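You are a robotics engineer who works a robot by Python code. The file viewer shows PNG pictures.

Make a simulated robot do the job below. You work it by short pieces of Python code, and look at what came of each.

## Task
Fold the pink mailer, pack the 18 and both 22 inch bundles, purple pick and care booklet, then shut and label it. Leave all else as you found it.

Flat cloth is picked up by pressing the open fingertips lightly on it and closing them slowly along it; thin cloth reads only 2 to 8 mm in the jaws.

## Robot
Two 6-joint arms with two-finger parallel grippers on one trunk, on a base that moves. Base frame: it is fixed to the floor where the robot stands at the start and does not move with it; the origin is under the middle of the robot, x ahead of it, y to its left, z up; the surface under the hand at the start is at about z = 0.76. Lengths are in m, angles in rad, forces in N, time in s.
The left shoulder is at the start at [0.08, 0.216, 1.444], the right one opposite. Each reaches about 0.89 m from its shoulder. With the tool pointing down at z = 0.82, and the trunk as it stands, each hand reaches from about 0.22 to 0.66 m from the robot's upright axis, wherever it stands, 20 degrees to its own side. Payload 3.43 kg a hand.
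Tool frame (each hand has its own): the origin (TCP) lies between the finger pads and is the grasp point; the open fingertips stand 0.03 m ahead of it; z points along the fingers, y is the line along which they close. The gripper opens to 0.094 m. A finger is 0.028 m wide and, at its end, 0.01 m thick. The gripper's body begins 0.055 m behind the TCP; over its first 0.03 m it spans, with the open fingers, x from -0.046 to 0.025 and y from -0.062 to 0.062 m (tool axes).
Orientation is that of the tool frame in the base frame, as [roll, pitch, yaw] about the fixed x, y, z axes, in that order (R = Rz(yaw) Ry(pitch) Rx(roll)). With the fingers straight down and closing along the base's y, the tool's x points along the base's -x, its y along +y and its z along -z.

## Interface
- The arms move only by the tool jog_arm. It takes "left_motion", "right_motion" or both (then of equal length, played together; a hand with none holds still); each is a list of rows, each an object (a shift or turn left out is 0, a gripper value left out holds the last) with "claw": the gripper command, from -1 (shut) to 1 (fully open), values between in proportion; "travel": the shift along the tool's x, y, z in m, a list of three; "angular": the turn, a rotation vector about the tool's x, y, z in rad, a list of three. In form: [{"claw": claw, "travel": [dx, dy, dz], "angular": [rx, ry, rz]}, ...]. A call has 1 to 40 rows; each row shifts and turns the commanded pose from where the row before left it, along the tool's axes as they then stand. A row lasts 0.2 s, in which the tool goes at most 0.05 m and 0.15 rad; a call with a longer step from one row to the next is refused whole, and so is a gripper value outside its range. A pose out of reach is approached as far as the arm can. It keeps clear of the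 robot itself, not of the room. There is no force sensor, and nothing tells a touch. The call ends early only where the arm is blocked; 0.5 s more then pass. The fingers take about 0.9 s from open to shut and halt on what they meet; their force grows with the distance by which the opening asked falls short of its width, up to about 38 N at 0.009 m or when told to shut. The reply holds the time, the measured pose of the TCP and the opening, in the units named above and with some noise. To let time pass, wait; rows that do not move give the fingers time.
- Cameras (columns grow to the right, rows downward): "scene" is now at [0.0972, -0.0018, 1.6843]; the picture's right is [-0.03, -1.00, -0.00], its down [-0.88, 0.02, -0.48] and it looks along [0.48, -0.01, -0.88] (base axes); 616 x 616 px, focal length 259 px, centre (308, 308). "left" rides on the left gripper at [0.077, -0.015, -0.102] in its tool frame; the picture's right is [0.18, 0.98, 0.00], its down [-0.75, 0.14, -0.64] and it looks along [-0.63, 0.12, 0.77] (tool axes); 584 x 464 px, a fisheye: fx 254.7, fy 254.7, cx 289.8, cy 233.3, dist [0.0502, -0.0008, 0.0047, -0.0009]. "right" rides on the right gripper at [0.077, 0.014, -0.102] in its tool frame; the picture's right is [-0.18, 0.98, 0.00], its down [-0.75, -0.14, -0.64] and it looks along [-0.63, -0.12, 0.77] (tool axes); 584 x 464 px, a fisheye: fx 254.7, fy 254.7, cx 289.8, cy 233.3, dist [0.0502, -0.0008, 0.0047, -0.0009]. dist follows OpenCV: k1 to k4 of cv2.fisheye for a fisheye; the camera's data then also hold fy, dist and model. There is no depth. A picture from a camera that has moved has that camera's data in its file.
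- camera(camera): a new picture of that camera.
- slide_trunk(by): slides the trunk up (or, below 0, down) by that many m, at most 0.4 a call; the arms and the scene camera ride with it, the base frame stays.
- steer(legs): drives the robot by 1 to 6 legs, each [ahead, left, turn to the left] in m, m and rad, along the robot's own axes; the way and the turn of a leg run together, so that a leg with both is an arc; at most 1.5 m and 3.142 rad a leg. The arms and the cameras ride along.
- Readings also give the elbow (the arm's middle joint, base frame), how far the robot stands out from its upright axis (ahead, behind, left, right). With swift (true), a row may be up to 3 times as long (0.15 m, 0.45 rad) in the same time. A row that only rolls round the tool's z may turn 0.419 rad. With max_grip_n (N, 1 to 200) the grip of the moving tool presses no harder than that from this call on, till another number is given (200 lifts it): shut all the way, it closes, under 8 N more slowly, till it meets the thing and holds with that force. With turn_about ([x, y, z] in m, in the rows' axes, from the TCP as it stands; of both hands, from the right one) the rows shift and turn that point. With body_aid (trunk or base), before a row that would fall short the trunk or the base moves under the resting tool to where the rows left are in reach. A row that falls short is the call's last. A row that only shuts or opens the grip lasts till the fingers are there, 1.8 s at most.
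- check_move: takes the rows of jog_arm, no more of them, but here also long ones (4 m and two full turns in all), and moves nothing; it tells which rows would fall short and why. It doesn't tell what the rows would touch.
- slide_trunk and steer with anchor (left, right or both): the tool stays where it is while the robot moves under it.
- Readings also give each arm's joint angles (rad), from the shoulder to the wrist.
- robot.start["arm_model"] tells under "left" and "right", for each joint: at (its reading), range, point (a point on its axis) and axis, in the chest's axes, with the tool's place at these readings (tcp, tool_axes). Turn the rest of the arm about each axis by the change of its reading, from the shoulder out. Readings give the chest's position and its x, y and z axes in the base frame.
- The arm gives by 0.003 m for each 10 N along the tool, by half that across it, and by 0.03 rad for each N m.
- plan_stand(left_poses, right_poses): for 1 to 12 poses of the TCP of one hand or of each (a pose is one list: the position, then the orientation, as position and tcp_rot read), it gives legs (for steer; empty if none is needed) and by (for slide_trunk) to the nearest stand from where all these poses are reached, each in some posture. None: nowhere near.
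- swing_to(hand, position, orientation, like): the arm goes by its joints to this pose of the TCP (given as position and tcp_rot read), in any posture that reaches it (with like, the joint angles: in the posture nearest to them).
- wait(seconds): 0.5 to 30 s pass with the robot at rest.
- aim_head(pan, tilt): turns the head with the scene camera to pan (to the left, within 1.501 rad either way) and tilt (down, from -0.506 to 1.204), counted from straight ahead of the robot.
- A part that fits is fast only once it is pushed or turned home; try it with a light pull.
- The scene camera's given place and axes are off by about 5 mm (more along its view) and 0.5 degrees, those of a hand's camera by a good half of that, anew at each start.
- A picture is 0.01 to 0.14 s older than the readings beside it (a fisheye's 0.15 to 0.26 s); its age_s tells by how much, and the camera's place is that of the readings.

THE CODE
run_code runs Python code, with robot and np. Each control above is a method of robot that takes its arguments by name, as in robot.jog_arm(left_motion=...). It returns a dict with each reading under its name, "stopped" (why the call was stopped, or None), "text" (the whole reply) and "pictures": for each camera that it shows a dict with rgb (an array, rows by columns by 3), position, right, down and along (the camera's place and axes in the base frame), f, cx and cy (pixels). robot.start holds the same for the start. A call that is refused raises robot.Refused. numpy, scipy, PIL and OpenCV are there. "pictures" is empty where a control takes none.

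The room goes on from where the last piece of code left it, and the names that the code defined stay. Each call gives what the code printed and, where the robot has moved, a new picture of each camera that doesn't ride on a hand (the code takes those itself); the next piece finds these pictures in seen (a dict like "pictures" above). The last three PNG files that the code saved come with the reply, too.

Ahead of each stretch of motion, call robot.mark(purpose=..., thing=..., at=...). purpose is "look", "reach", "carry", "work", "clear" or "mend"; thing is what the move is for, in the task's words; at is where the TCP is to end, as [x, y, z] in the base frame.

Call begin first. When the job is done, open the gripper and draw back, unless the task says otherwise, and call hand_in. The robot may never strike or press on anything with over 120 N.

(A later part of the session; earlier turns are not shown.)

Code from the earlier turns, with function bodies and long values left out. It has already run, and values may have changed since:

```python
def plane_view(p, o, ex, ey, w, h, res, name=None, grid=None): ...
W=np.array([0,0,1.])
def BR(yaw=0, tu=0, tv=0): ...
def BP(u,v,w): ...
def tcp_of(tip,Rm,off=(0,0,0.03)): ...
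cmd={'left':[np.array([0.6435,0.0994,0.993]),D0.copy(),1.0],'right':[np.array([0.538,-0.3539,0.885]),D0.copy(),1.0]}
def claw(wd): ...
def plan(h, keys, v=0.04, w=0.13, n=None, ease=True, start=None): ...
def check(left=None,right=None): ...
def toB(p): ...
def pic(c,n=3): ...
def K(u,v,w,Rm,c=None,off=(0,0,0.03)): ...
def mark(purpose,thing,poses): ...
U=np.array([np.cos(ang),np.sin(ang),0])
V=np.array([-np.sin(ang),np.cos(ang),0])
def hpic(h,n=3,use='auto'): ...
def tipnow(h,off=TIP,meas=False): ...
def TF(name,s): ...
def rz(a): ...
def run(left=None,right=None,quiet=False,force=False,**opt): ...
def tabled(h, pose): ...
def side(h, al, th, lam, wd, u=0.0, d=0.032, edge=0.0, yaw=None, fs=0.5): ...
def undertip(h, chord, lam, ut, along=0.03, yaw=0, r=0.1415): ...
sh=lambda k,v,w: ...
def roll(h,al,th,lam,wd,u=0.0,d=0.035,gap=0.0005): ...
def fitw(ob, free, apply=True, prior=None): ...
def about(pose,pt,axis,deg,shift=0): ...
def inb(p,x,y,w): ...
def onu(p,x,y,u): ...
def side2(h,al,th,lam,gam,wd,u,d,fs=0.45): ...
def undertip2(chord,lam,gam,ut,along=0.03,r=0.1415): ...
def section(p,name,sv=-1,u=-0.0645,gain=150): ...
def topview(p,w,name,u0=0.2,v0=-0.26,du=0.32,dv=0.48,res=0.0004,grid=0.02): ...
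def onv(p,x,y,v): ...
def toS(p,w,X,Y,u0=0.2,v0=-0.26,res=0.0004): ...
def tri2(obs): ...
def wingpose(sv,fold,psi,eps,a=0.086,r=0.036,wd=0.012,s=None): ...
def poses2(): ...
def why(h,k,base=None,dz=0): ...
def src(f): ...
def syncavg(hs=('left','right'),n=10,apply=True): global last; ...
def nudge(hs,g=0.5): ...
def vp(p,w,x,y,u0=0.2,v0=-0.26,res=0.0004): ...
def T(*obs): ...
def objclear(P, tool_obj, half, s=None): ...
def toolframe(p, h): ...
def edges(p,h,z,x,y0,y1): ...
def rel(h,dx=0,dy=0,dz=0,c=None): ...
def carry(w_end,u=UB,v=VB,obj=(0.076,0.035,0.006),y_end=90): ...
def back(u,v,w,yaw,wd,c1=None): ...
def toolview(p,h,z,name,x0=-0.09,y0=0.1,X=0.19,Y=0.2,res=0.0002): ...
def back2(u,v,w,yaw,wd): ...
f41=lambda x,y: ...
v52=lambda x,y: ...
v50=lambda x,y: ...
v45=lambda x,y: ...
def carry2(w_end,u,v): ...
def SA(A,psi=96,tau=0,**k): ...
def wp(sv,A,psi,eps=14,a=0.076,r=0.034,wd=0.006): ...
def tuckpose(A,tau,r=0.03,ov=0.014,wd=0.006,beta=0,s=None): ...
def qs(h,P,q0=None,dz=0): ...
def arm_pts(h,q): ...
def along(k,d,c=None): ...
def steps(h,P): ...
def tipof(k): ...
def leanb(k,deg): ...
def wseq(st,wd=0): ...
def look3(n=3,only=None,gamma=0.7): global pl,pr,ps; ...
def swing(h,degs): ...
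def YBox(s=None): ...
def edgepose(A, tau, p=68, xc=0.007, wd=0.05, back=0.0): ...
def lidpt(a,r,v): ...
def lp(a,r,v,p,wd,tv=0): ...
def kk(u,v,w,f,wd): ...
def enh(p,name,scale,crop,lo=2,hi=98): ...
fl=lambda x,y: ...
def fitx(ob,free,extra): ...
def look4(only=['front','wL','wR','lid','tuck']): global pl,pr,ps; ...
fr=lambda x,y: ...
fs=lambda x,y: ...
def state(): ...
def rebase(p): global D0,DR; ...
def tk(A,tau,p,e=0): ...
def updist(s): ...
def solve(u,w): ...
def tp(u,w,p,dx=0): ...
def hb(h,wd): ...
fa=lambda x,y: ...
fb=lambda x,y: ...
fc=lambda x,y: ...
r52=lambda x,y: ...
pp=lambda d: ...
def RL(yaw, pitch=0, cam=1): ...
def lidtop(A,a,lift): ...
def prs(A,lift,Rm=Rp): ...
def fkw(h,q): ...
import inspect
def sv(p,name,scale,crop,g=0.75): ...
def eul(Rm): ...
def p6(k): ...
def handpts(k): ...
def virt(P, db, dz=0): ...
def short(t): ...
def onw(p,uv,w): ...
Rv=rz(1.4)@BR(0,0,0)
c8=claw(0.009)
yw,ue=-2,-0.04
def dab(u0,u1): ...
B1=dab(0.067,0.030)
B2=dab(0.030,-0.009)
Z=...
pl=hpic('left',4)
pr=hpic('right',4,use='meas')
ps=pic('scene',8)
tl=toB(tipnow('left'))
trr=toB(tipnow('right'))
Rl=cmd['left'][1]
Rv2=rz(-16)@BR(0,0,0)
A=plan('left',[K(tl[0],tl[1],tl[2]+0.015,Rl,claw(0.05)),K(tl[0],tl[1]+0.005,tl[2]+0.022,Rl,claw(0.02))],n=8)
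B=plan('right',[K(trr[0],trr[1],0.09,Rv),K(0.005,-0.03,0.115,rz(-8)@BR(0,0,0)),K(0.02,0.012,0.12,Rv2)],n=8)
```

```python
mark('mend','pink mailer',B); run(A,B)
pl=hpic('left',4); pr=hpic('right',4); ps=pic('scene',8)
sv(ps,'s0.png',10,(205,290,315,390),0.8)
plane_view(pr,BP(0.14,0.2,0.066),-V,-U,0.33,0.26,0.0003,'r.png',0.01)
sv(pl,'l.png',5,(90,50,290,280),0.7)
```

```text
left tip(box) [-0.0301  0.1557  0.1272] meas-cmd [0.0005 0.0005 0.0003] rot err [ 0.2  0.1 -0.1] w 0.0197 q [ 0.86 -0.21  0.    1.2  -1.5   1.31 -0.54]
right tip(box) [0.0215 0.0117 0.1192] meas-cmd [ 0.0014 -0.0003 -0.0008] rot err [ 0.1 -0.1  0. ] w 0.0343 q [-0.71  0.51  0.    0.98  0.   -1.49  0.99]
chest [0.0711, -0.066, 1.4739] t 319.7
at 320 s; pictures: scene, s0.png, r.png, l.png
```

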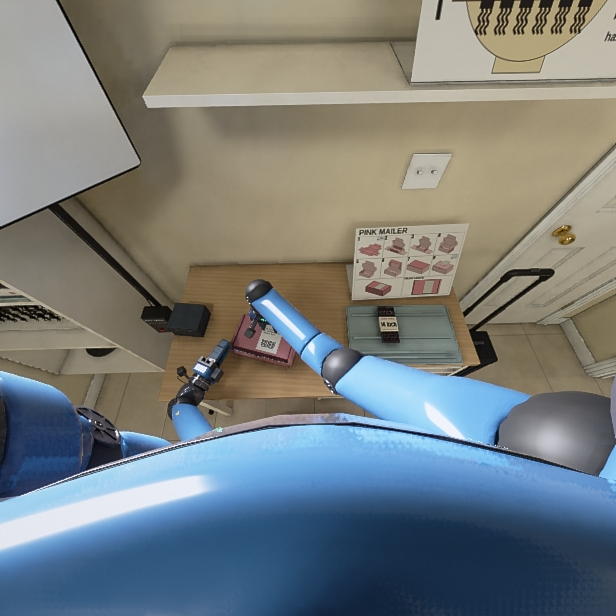

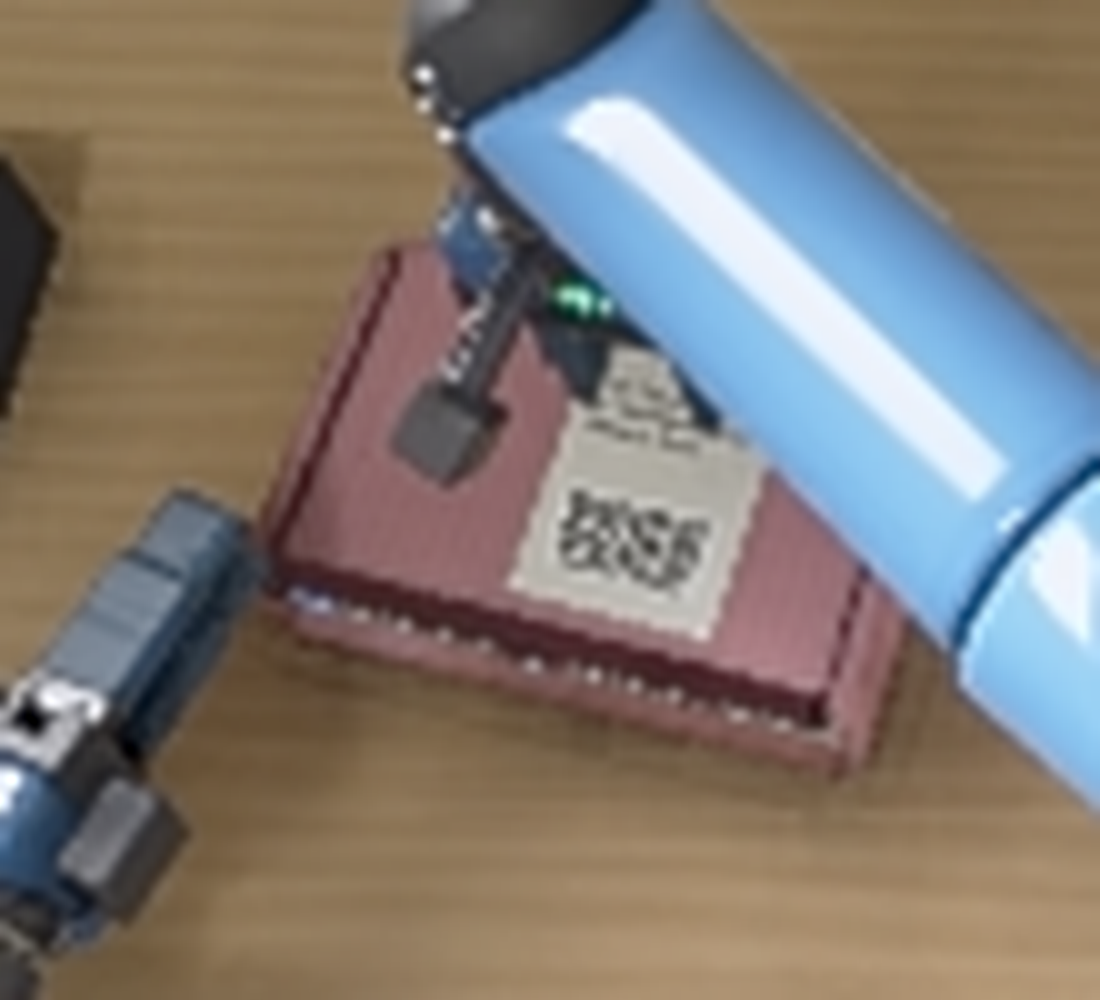

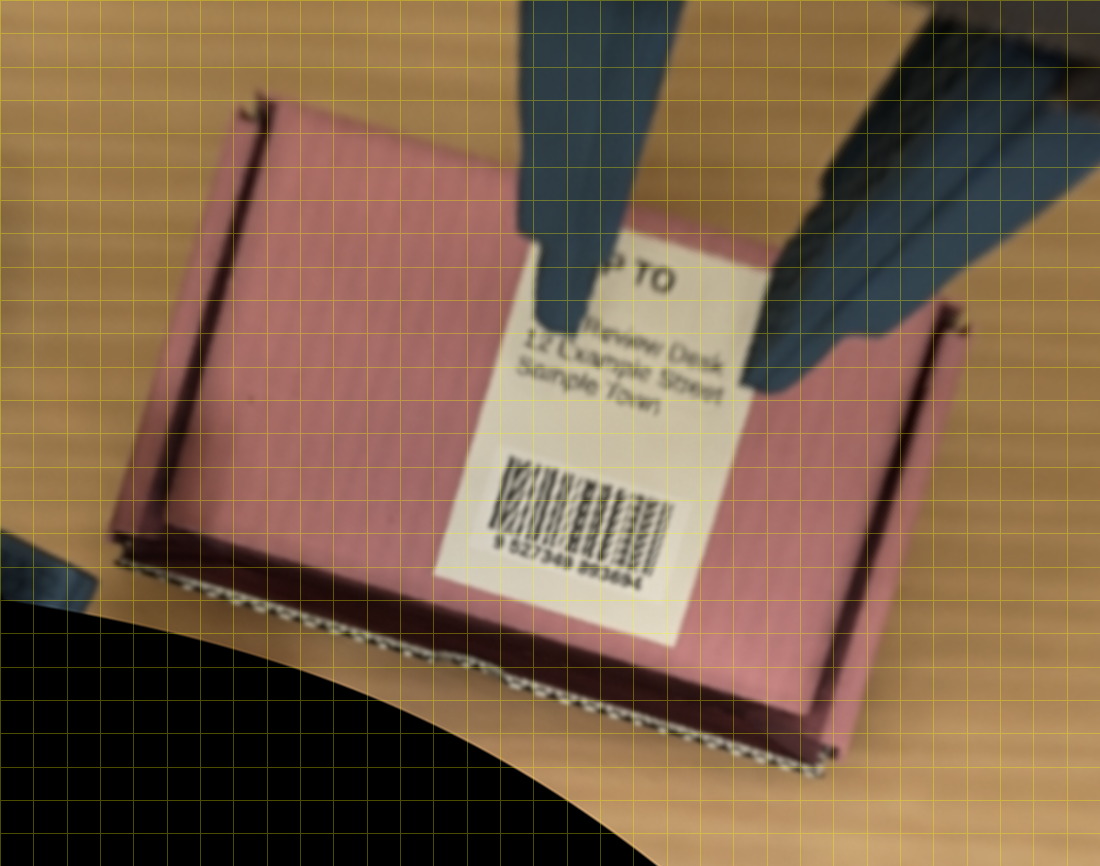

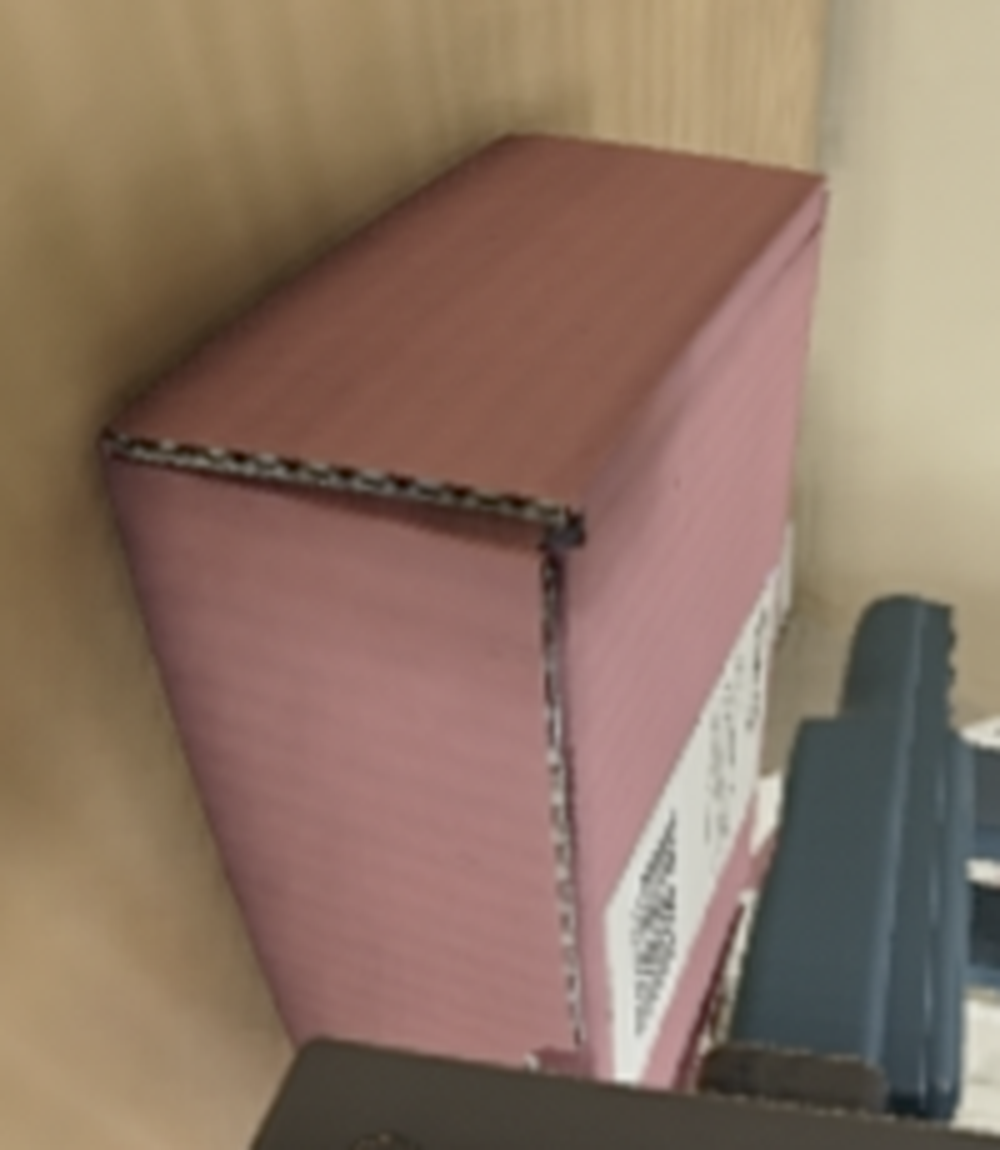

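```python
yb=-16.0; U2=rz(yb)@U; V2=rz(yb)@V; Cb=BP(0.010,0.038,0.0)
def B2(a,b,w): return Cb+a*U2+b*V2+w*W
def to2(p): p=np.asarray(p)-Cb; return np.array([p@U2,p@V2,p@W])
q=dict(pr); q['rgb']=255*(np.clip(np.asarray(pr['rgb'],float),0,255)/255)**0.6
plane_view(q,B2(0.09,0.13,0.0655),-V2,-U2,0.26,0.19,0.0002,'r.png',0.01)
q=dict(pl); q['rgb']=255*(np.clip(np.asarray(pl['rgb'],float),0,255)/255)**0.6
plane_view(q,B2(0.09,0.115,0.085),-U2,-W,0.19,0.10,0.00016,'l.png',0.01)
print(to2(pr['position']),to2(pl['position']))
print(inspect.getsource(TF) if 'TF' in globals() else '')
for k in ('PAN','PANELS','G','GEO','DIM'):
    if k in globals(): print(k,globals()[k])
```

```text
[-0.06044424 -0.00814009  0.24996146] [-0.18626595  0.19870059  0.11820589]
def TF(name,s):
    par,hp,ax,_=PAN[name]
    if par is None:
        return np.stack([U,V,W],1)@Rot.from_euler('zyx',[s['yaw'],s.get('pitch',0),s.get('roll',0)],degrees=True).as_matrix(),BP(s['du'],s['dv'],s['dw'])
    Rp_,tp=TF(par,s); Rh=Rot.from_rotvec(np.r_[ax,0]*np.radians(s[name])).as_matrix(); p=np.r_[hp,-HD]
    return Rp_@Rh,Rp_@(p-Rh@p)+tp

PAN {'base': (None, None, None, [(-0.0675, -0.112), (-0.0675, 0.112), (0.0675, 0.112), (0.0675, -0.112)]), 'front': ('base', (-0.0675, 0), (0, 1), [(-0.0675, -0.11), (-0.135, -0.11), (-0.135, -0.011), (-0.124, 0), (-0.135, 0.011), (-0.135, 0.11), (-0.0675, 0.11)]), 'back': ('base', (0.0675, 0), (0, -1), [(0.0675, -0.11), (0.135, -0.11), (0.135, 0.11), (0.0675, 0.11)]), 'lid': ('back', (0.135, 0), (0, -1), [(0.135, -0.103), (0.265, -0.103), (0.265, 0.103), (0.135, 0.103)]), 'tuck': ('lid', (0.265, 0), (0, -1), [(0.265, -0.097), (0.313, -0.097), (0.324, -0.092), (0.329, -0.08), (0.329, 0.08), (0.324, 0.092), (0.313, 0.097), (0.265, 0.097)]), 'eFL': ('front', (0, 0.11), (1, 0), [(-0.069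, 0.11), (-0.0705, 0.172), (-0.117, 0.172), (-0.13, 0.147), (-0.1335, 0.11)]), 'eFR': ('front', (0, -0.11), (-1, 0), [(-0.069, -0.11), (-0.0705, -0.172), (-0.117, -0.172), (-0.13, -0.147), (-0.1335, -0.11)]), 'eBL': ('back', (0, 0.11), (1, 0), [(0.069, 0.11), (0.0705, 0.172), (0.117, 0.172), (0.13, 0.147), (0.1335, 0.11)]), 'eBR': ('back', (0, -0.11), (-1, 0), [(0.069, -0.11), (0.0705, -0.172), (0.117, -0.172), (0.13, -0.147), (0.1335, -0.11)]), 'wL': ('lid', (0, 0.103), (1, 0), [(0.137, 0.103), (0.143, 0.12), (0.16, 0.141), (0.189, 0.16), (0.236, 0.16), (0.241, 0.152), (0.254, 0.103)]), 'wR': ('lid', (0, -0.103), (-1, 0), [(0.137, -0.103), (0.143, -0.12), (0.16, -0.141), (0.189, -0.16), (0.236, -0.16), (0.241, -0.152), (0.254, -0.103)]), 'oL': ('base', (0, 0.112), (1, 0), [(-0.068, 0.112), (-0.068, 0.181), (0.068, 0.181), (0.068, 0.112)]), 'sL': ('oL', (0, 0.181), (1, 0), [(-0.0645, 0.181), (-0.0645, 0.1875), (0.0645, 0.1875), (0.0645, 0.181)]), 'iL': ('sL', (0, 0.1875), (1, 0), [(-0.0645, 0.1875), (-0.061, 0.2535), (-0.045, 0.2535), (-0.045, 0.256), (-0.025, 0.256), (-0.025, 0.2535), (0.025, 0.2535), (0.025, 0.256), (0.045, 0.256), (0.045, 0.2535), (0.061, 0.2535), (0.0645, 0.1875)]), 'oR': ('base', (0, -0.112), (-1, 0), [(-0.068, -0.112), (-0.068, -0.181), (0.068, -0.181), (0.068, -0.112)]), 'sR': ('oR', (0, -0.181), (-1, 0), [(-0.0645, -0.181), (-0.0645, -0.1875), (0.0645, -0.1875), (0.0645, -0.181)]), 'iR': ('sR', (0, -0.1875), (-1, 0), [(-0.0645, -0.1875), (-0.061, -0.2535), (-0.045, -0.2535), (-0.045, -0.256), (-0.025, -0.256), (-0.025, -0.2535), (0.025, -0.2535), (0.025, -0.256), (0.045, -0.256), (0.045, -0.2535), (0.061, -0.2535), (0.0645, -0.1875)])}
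at 320 s; pictures: r.png, l.png
```

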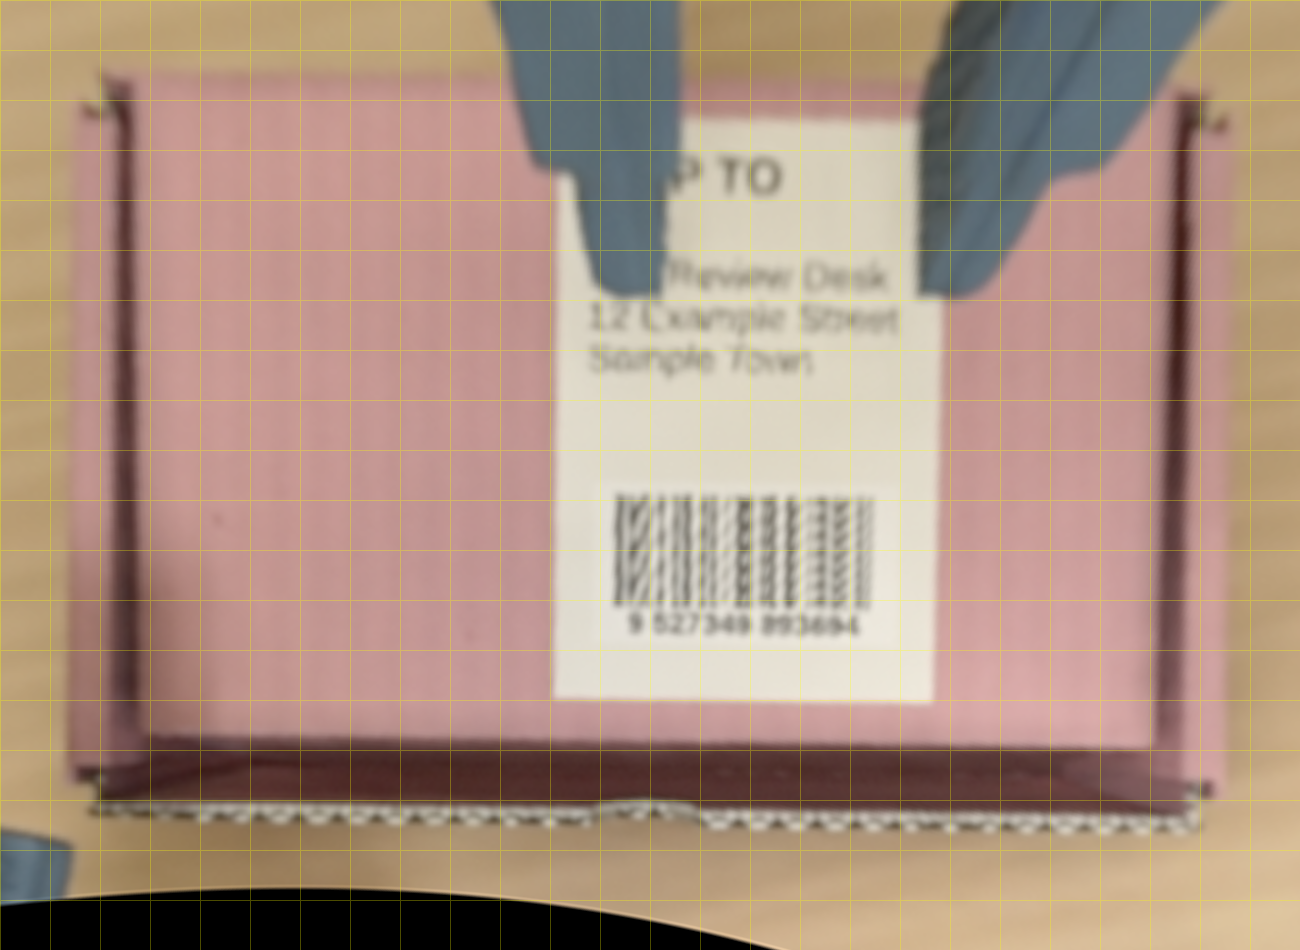

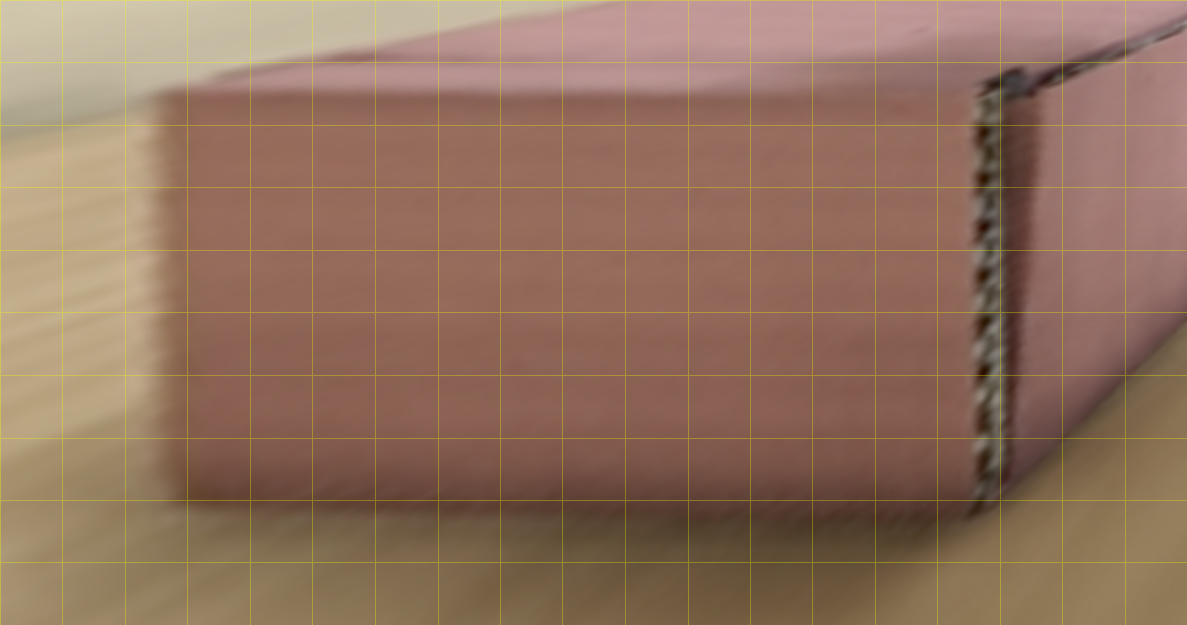

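```python
Cb=B2(0.002,0,0); yb=-16.8; U2=rz(yb)@U; V2=rz(yb)@V
def K2(a,b,w,Rm,c=None): return (tcp_of(B2(a,b,w),Rm,(0,0,0.03)),Rm,c)
print(toB(Cb))
c0=claw(0.004)
for b in (0.035,0.06,0.08):
  for yl in (-17,-26,-35):
    o=[]
    for pit in (10,20,30):
        Rl=RL(yl,pit)
        L=plan('left',[K2(-0.088,(0.12+b)/2,0.095,RL((yl-26)/2,(pit+5)/2),c0),K2(-0.09,b,0.056,Rl,c0),K2(-0.066,b,0.054,Rl,c0)],v=0.02)
        qq=qs('left',L); o.append((pit,short(check(L,None))[:12],round(min(q[5] for q,e in qq),2)))
    print(b,yl,o)
Rv2=rz(yb)@BR(0,0,0)
for tu in (0,-8,-15):
    Rb=rz(yb)@BR(0,tu,0)
    Rr_=[K2(-0.0325,-0.0195,0.063,Rv2,0),K2(0.006,-0.0195,0.063,Rv2,0),K2(0.1,0.02,0.09,Rb,1),K2(0.105,0.02,0.045,Rb,1),K2(0.08,0.02,0.045,Rb,1)]
    print(tu,short(check(None,Rr_)),np.round(qs('right',Rr_)[3][0],2))
```

```text
[0.01192252 0.03744873 0.        ]
0.035 -17 [(10, '2, 3, 4, 5, ', np.float64(0.93)), (20, '2, 3, 4, 5, ', np.float64(0.73)), (30, '2, 3, 4, 5, ', np.float64(0.63))]
0.035 -26 [(10, 'ok', np.float64(1.13)), (20, '2, 3, 4, 5, ', np.float64(0.99)), (30, '2, 3, 4, 5, ', np.float64(0.92))]
0.035 -35 [(10, 'ok', np.float64(1.3)), (20, 'ok', np.float64(1.2)), (30, '3, 4, 5 B', np.float64(1.14))]
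0.06 -17 [(10, '3, 4, 5, 6 B', np.float64(1.0)), (20, '2, 3, 4, 5 B', np.float64(0.82)), (30, '2, 3, 4, 5 B', np.float64(0.73))]
0.06 -26 [(10, 'ok', np.float64(1.19)), (20, '4, 5 B', np.float64(1.06)), (30, '2, 3, 4, 5 B', np.float64(0.99))]
0.06 -35 [(10, 'ok', np.float64(1.34)), (20, 'ok', np.float64(1.25)), (30, 'ok', np.float64(1.2))]
0.08 -17 [(10, 'ok', np.float64(1.05)), (20, '2, 3, 4, 5 B', np.float64(0.88)), (30, '2, 3, 4, 5 B', np.float64(0.8))]
0.08 -26 [(10, 'ok', np.float64(1.22)), (20, 'ok', np.float64(1.1)), (30, '3, 4, 5 B', np.float64(1.04))]
0.08 -35 [(10, 'ok', np.float64(1.34)), (20, 'ok', np.float64(1.28)), (30, 'ok', np.float64(1.23))]
0 3, 4, 5 x [-0.63  0.83  0.    0.22  0.   -0.89  0.92]
-8 3, 4, 5 x [-0.67  0.81  0.    0.22 -0.14 -0.84  1.03]
-15 3, 4, 5 x [-0.7   0.8   0.    0.22 -0.28 -0.8   1.15]
at 320 s; pictures: scene
```

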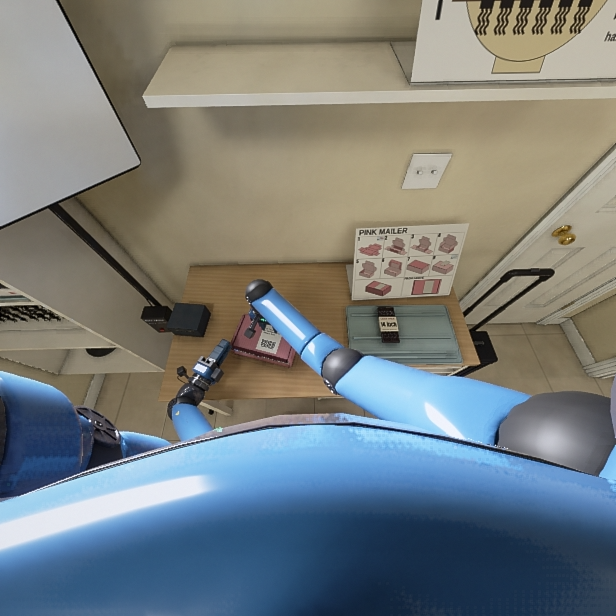

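```python
for b in (0.01,-0.01):
  for tu,tv in ((-10,0),(-20,0),(-10,-10),(-15,-15),(-20,-10)):
    Rb=rz(yb)@BR(0,tu,tv)
    Rr_=[K2(0.006,-0.0195,0.08,Rv2,0),K2(0.1,b,0.095,Rb,1),K2(0.103,b,0.042,Rb,1),K2(0.08,b,0.042,Rb,1)]
    q_,e_=qs('right',Rr_)[2]
    print(b,tu,tv,short(check(None,Rr_)),np.round(q_,2),round(e_,4))
for b in (0.01,0.025):
  for yl,pit in ((-26,10),(-26,6),(-32,10),(-35,14)):
    Rl=RL(yl,pit)
    L=plan('left',[K2(-0.088,(0.12+b)/2,0.095,RL((yl-26)/2,(pit+5)/2),c0),K2(-0.092,b,0.056,Rl,c0),K2(-0.066,b,0.054,Rl,c0)],v=0.02)
    print(b,yl,pit,short(check(L,None)),handpts(L[-1])[:,2].min().round(3),np.round(arm_pts('left',qs('left',L)[-1][0])[5],3))
```

```text
0.01 -10 0 2, 3, 4 x [-0.67  0.8   0.    0.22 -0.18 -0.83  1.06] 0.034
0.01 -20 0 3, 4 x [-0.72  0.77  0.    0.22 -0.39 -0.77  1.26] 0.0261
0.01 -10 -10 3, 4 x [-0.63  0.78  0.    0.22 -0.04 -0.71  0.93] 0.0157
0.01 -15 -15 3 x [-0.64  0.75  0.    0.22 -0.08 -0.6   0.95] 0.0028
0.01 -20 -10 3 x [-0.69  0.75  0.    0.22 -0.31 -0.63  1.16] 0.0068
-0.01 -10 0 3, 4 x [-0.65  0.79  0.    0.22 -0.18 -0.85  1.04] 0.0235
-0.01 -20 0 3, 4 x [-0.71  0.76  0.    0.22 -0.4  -0.79  1.25] 0.0152
-0.01 -10 -10 3 x [-0.61  0.77  0.    0.22 -0.04 -0.73  0.91] 0.0052
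-0.01 -15 -15 ok [-0.61  0.59  0.    0.54 -0.05 -0.76  0.9 ] 0.0
-0.01 -20 -10 ok [-0.67  0.63  0.    0.45 -0.26 -0.75  1.09] 0.0
0.01 -26 10 3, 4, 5, 6, 7 B 0.004 [-0.256  0.169  0.091]
0.01 -26 6 ok -0.001 [-0.258  0.169  0.076]
0.01 -32 10 ok 0.003 [-0.245  0.191  0.089]
0.01 -35 14 ok 0.007 [-0.235  0.201  0.101]
0.025 -26 10 4, 5, 6 B 0.004 [-0.252  0.183  0.091]
0.025 -26 6 ok -0.001 [-0.254  0.183  0.076]
0.025 -32 10 ok 0.003 [-0.24   0.205  0.089]
0.025 -35 14 ok 0.007 [-0.231  0.215  0.101]
at 320 s; pictures: scene
```

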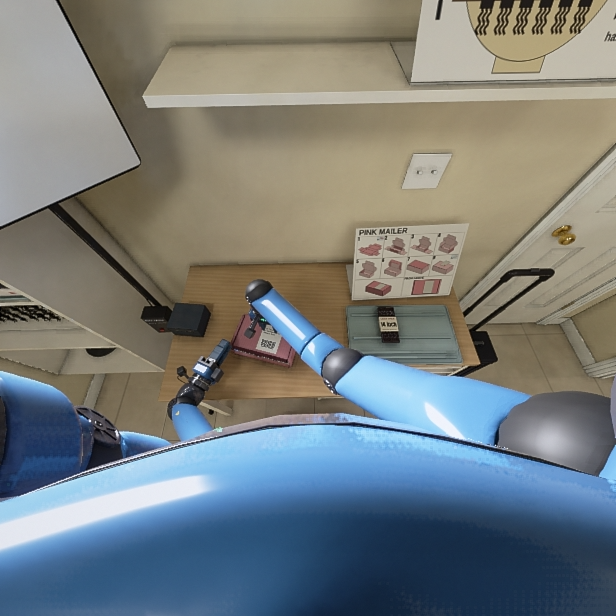

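```python
c=cmd['right'][2]; bl=-0.0195
def down(a): return [K2(a,bl,0.072,Rv2,c),K2(a,bl,0.067,Rv2,c),K2(a,bl,0.0645,Rv2,c),K2(a,bl,0.0645,Rv2,c),K2(a,bl,0.0645,Rv2,c)]
B=plan('right',[K2(-0.025,bl,0.098,Rv2,c),K2(-0.0325,bl,0.08,Rv2,c)],n=4,ease=False)+down(-0.0325)
print(check(None,B),steps('right',B))
mark('work','label',B); run(None,B)
B=[K2(-0.0325,bl,0.070,Rv2,c),K2(-0.029,bl,0.078,Rv2,c),K2(-0.013,bl,0.081,Rv2,c),K2(0.003,bl,0.078,Rv2,c)]+down(0.006)
mark('work','label',B); run(None,B)
pl=hpic('left',4); pr=hpic('right',4,use='meas')
def rect(name='r.png'):
    q=dict(pr); q['rgb']=255*(np.clip(np.asarray(pr['rgb'],float),0,255)/255)**0.6
    plane_view(q,B2(0.09,0.13,0.0655),-V2,-U2,0.26,0.19,0.0002,name,0.01)
rect(); sv(pl,'l.png',5,(90,50,290,280),0.7)
```

```text
every row is in reach (np.float64(0.017), 0.007)
left tip(box) [-0.0305  0.1556  0.1271] meas-cmd [0.     0.0004 0.0002] rot err [ 0.2  0.1 -0.1] w 0.0197 q [ 0.86 -0.21  0.    1.2  -1.5   1.31 -0.54]
right tip(box) [-0.0244  0.0276  0.0671] meas-cmd [ 0.0004 -0.0006  0.0026] rot err [-0.1 -0.1 -0.2] w 0.0345 q [-0.8   0.48  0.    0.86 -0.   -1.34  1.09]
chest [0.0712, -0.0651, 1.4736] t 321.7
left tip(box) [-0.0311  0.1549  0.1269] meas-cmd [-0.0005 -0.0003 -0.0001] rot err [ 0.2  0.1 -0.1] w 0.0197 q [ 0.86 -0.21  0.    1.2  -1.5   1.31 -0.54]
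right tip(box) [0.0129 0.0159 0.0672] meas-cmd [ 0.0007 -0.0011  0.0027] rot err [-0.1 -0.2 -0.3] w 0.0346 q [-0.73  0.58  0.    0.7  -0.   -1.28  1.02]
chest [0.0685, -0.066, 1.4731] t 323.6
at 324 s; pictures: scene, r.png, l.png
```

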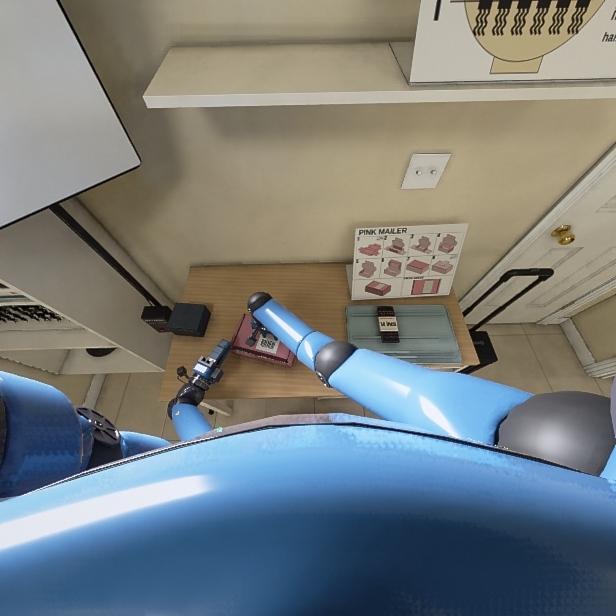

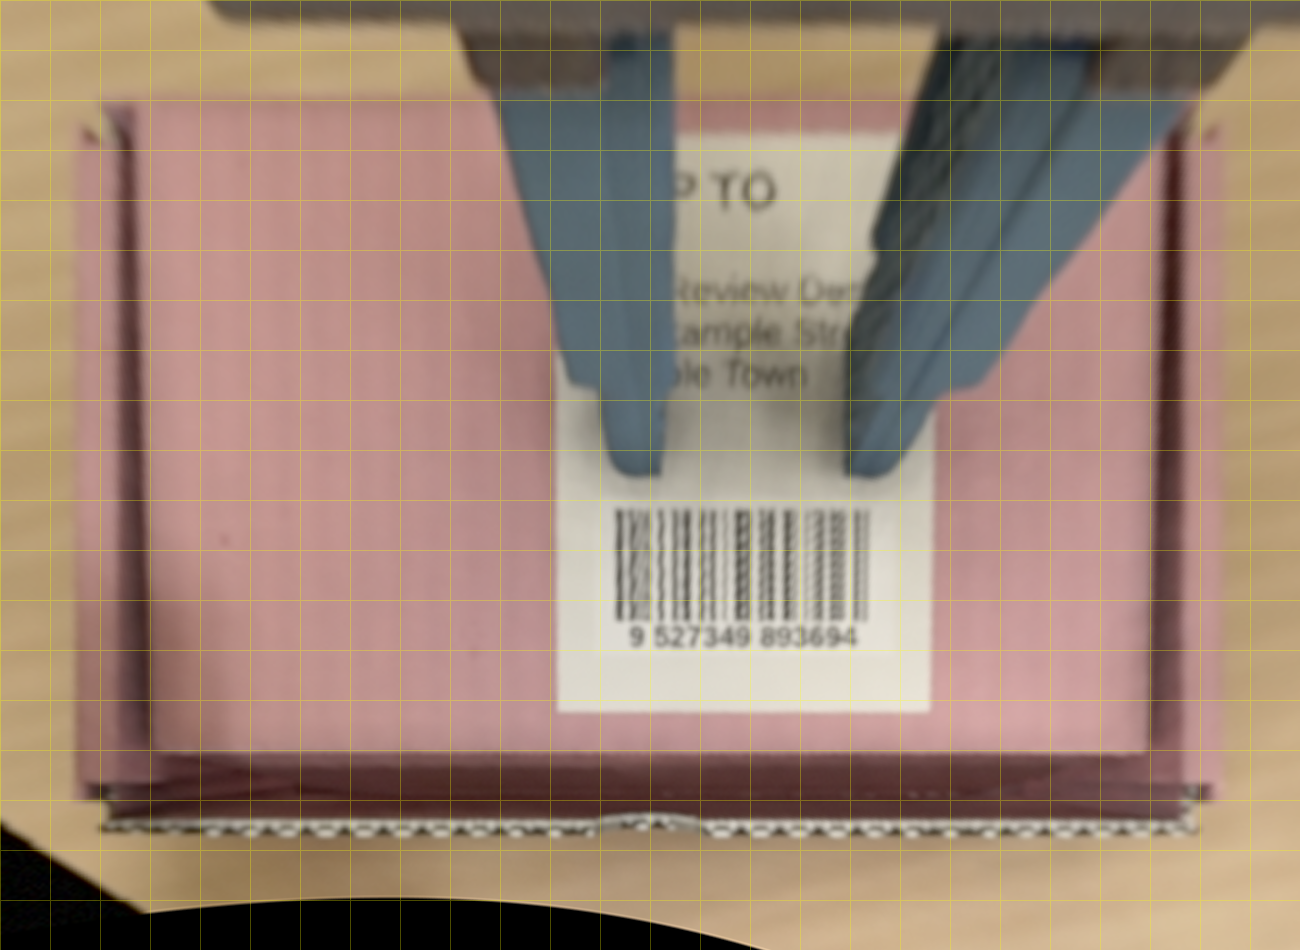

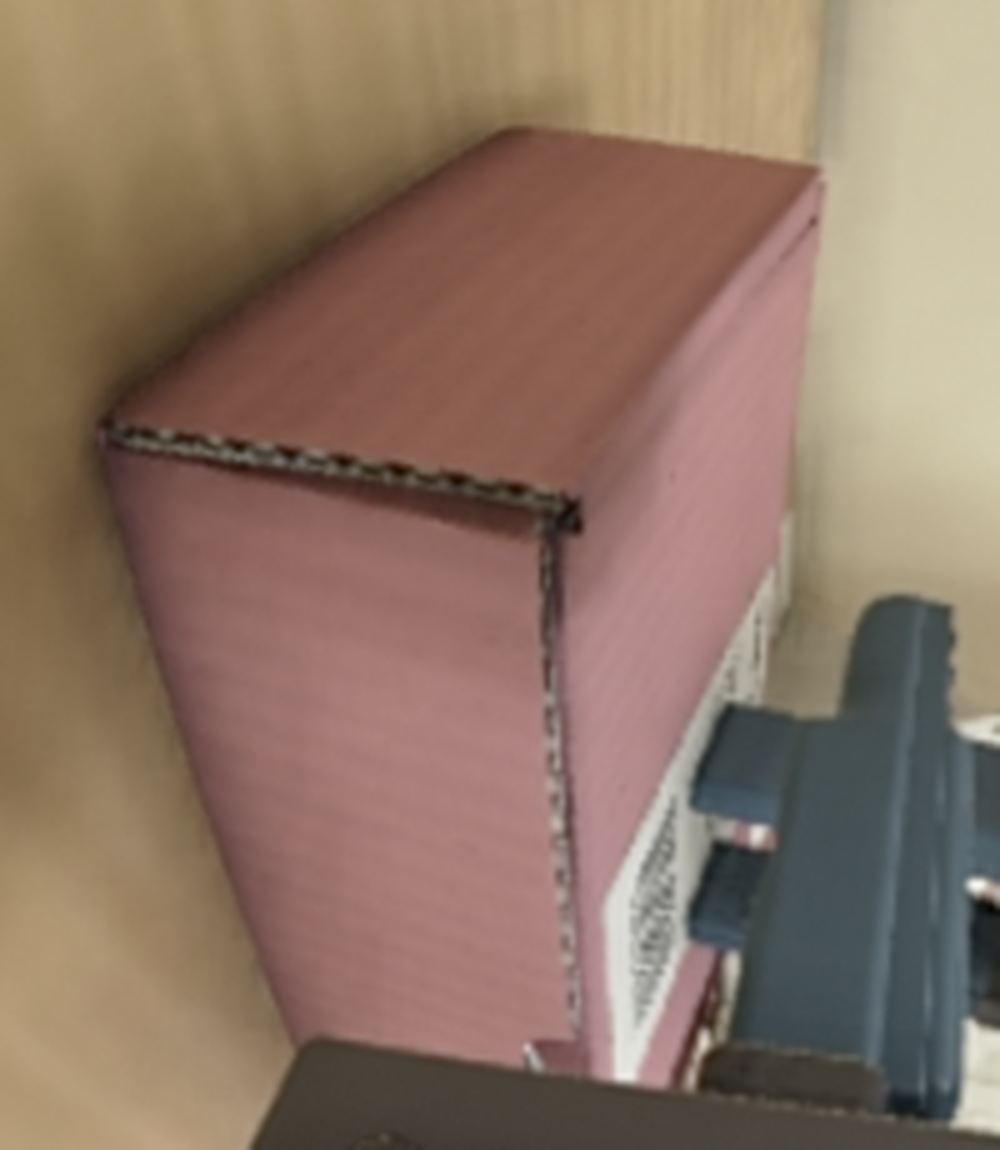

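```python
Rb=rz(yb)@BR(0,-15,-15); Rl=RL(-34,15); bR=-0.014; bL=0.016
B=plan('right',[K2(0.008,bl,0.088,Rv2,c),K2(0.05,-0.017,0.105,rz(yb)@BR(0,-8,-8),claw(0.07)),K2(0.098,bR,0.095,Rb,claw(0.088)),K2(0.104,bR,0.066,Rb,claw(0.088)),K2(0.104,bR,0.042,Rb,claw(0.088))],n=13)
A=plan('left',[K2(-0.092,0.07,0.11,RL(-30,9),c0),K2(-0.099,0.03,0.08,RL(-33,13),c0),K2(-0.097,bL,0.055,Rl,c0)],n=13)
print(check(A,B),steps('left',A),steps('right',B))
A2=plan('left',[K2(-0.077,bL,0.055,Rl,c0)],n=6,start=A[-1]); B2_=plan('right',[K2(0.088,bR,0.042,Rb)],n=6,start=B[-1])
print(check(A+A2,B+B2_))
def corners(k,wd):
    return np.array([to2(k[0]+k[1]@np.array([x,y,z])) for x in (-0.014,0.014) for y in (-wd/2-0.01,wd/2+0.01) for z in (0.03,)])
for a_,b_ in zip(A,B):
    ca=corners(a_,(a_[2]+1)*0.047); cb=corners(b_,(b_[2]+1)*0.047)
    print('L max a %.3f min w %.3f | R min a %.3f min w %.3f'%(ca[:,0].max(),ca[:,2].min(),cb[:,0].min(),cb[:,2].min()), np.round(to2(b_[0]+b_[1]@np.array([0.09,0.014,-0.1])),3))
```

```text
left hand would fall short: row 4, 5, 6, 7, 8 (row 4: the arm would meet the robot's body; short by 0.01 m and 0.017 rad; another posture of the arm reaches the last pose; with body_aid the robot looks for a place from which the rows are in reach) (np.float64(0.01), 0.027) (np.float64(0.017), 0.056)
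left hand would fall short: row 4, 5, 6, 7, 8 (row 4: the arm would meet the robot's body; short by 0.01 m and 0.017 rad; another posture of the arm reaches the last pose; with body_aid the robot looks for a place from which the rows are in reach)
L max a -0.073 min w 0.106 | R min a -0.008 min w 0.071 [-0.084 -0.005  0.201]
L max a -0.077 min w 0.104 | R min a -0.006 min w 0.086 [-0.082 -0.005  0.216]
L max a -0.082 min w 0.101 | R min a 0.003 min w 0.096 [-0.076 -0.009  0.225]
L max a -0.086 min w 0.099 | R min a 0.014 min w 0.098 [-0.07  -0.013  0.226]
L max a -0.088 min w 0.094 | R min a 0.025 min w 0.098 [-0.064 -0.018  0.224]
L max a -0.090 min w 0.089 | R min a 0.038 min w 0.096 [-0.056 -0.022  0.221]
L max a -0.092 min w 0.083 | R min a 0.051 min w 0.093 [-0.046 -0.026  0.216]
L max a -0.093 min w 0.077 | R min a 0.065 min w 0.088 [-0.036 -0.03   0.208]
L max a -0.093 min w 0.070 | R min a 0.080 min w 0.079 [-0.024 -0.034  0.198]
L max a -0.092 min w 0.062 | R min a 0.085 min w 0.063 [-0.018 -0.034  0.182]
L max a -0.091 min w 0.053 | R min a 0.087 min w 0.046 [-0.016 -0.034  0.165]
L max a -0.090 min w 0.045 | R min a 0.087 min w 0.032 [-0.016 -0.034  0.15 ]
L max a -0.090 min w 0.041 | R min a 0.087 min w 0.025 [-0.016 -0.034  0.143]
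at 324 s; pictures: scene
```

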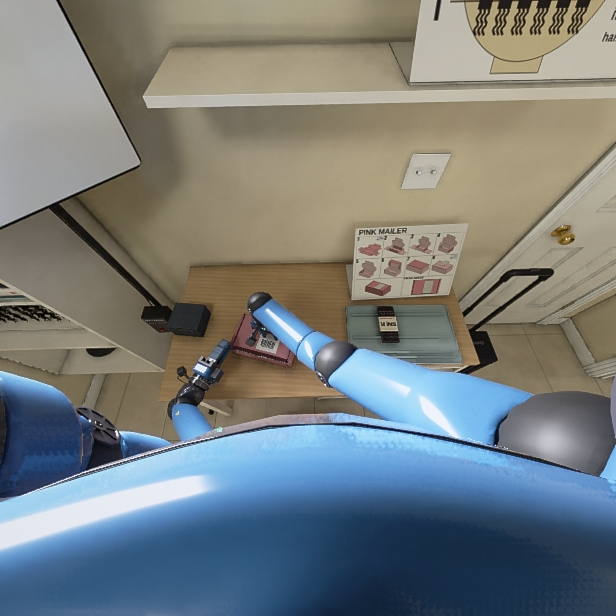

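```python
Rl=RL(-35,14)
A=plan('left',[K2(-0.094,0.095,0.098,RL(-32,7),c0),K2(-0.098,0.06,0.066,RL(-35,11),c0),K2(-0.097,bL,0.056,Rl,c0)],n=13)
A2=plan('left',[K2(-0.078,bL,0.056,Rl,c0)],n=6,start=A[-1])
t=check(A+A2,B+B2_); print(t)
for a_ in A:
    ca=corners(a_,0.02); print('L max a %.3f min w %.3f'%(ca[:,0].max(),ca[:,2].min()),handpts(a_)[:,2].min().round(3))
if 'every row' in t:
    mark('mend','pink mailer',B); run(A,B)
    pl=hpic('left',4); pr=hpic('right',4); ps=pic('scene',6)
    sv(pr,'r.png',2,None,0.7); sv(pl,'l.png',2,None,0.7); sv(ps,'s0.png',8,(190,280,315,400),0.8)
```

```text
every row is in reach
L max a -0.073 min w 0.103 0.068
L max a -0.078 min w 0.096 0.061
L max a -0.084 min w 0.087 0.052
L max a -0.088 min w 0.076 0.043
L max a -0.090 min w 0.066 0.034
L max a -0.091 min w 0.058 0.027
L max a -0.090 min w 0.051 0.021
L max a -0.090 min w 0.046 0.016
L max a -0.090 min w 0.042 0.013
L max a -0.090 min w 0.038 0.011
L max a -0.089 min w 0.036 0.01
L max a -0.089 min w 0.035 0.009
L max a -0.088 min w 0.035 0.009
left tip(box) [-0.0752  0.0815  0.0561] meas-cmd [0.0011 0.0007 0.0003] rot err [0.2 0.2 0.1] w 0.0045 q [ 0.79 -0.22  0.    1.01 -1.61  1.32 -0.61]
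right tip(box) [ 0.1078 -0.0059  0.0412] meas-cmd [ 0.0004  0.0001 -0.0008] rot err [ 0.  -0.1 -0.1] w 0.0879 q [-0.6   0.56  0.    0.57 -0.05 -0.77  0.89]
chest [0.0718, -0.0647, 1.4734] t 327.0
at 327 s; pictures: scene, r.png, l.png, s0.png
```

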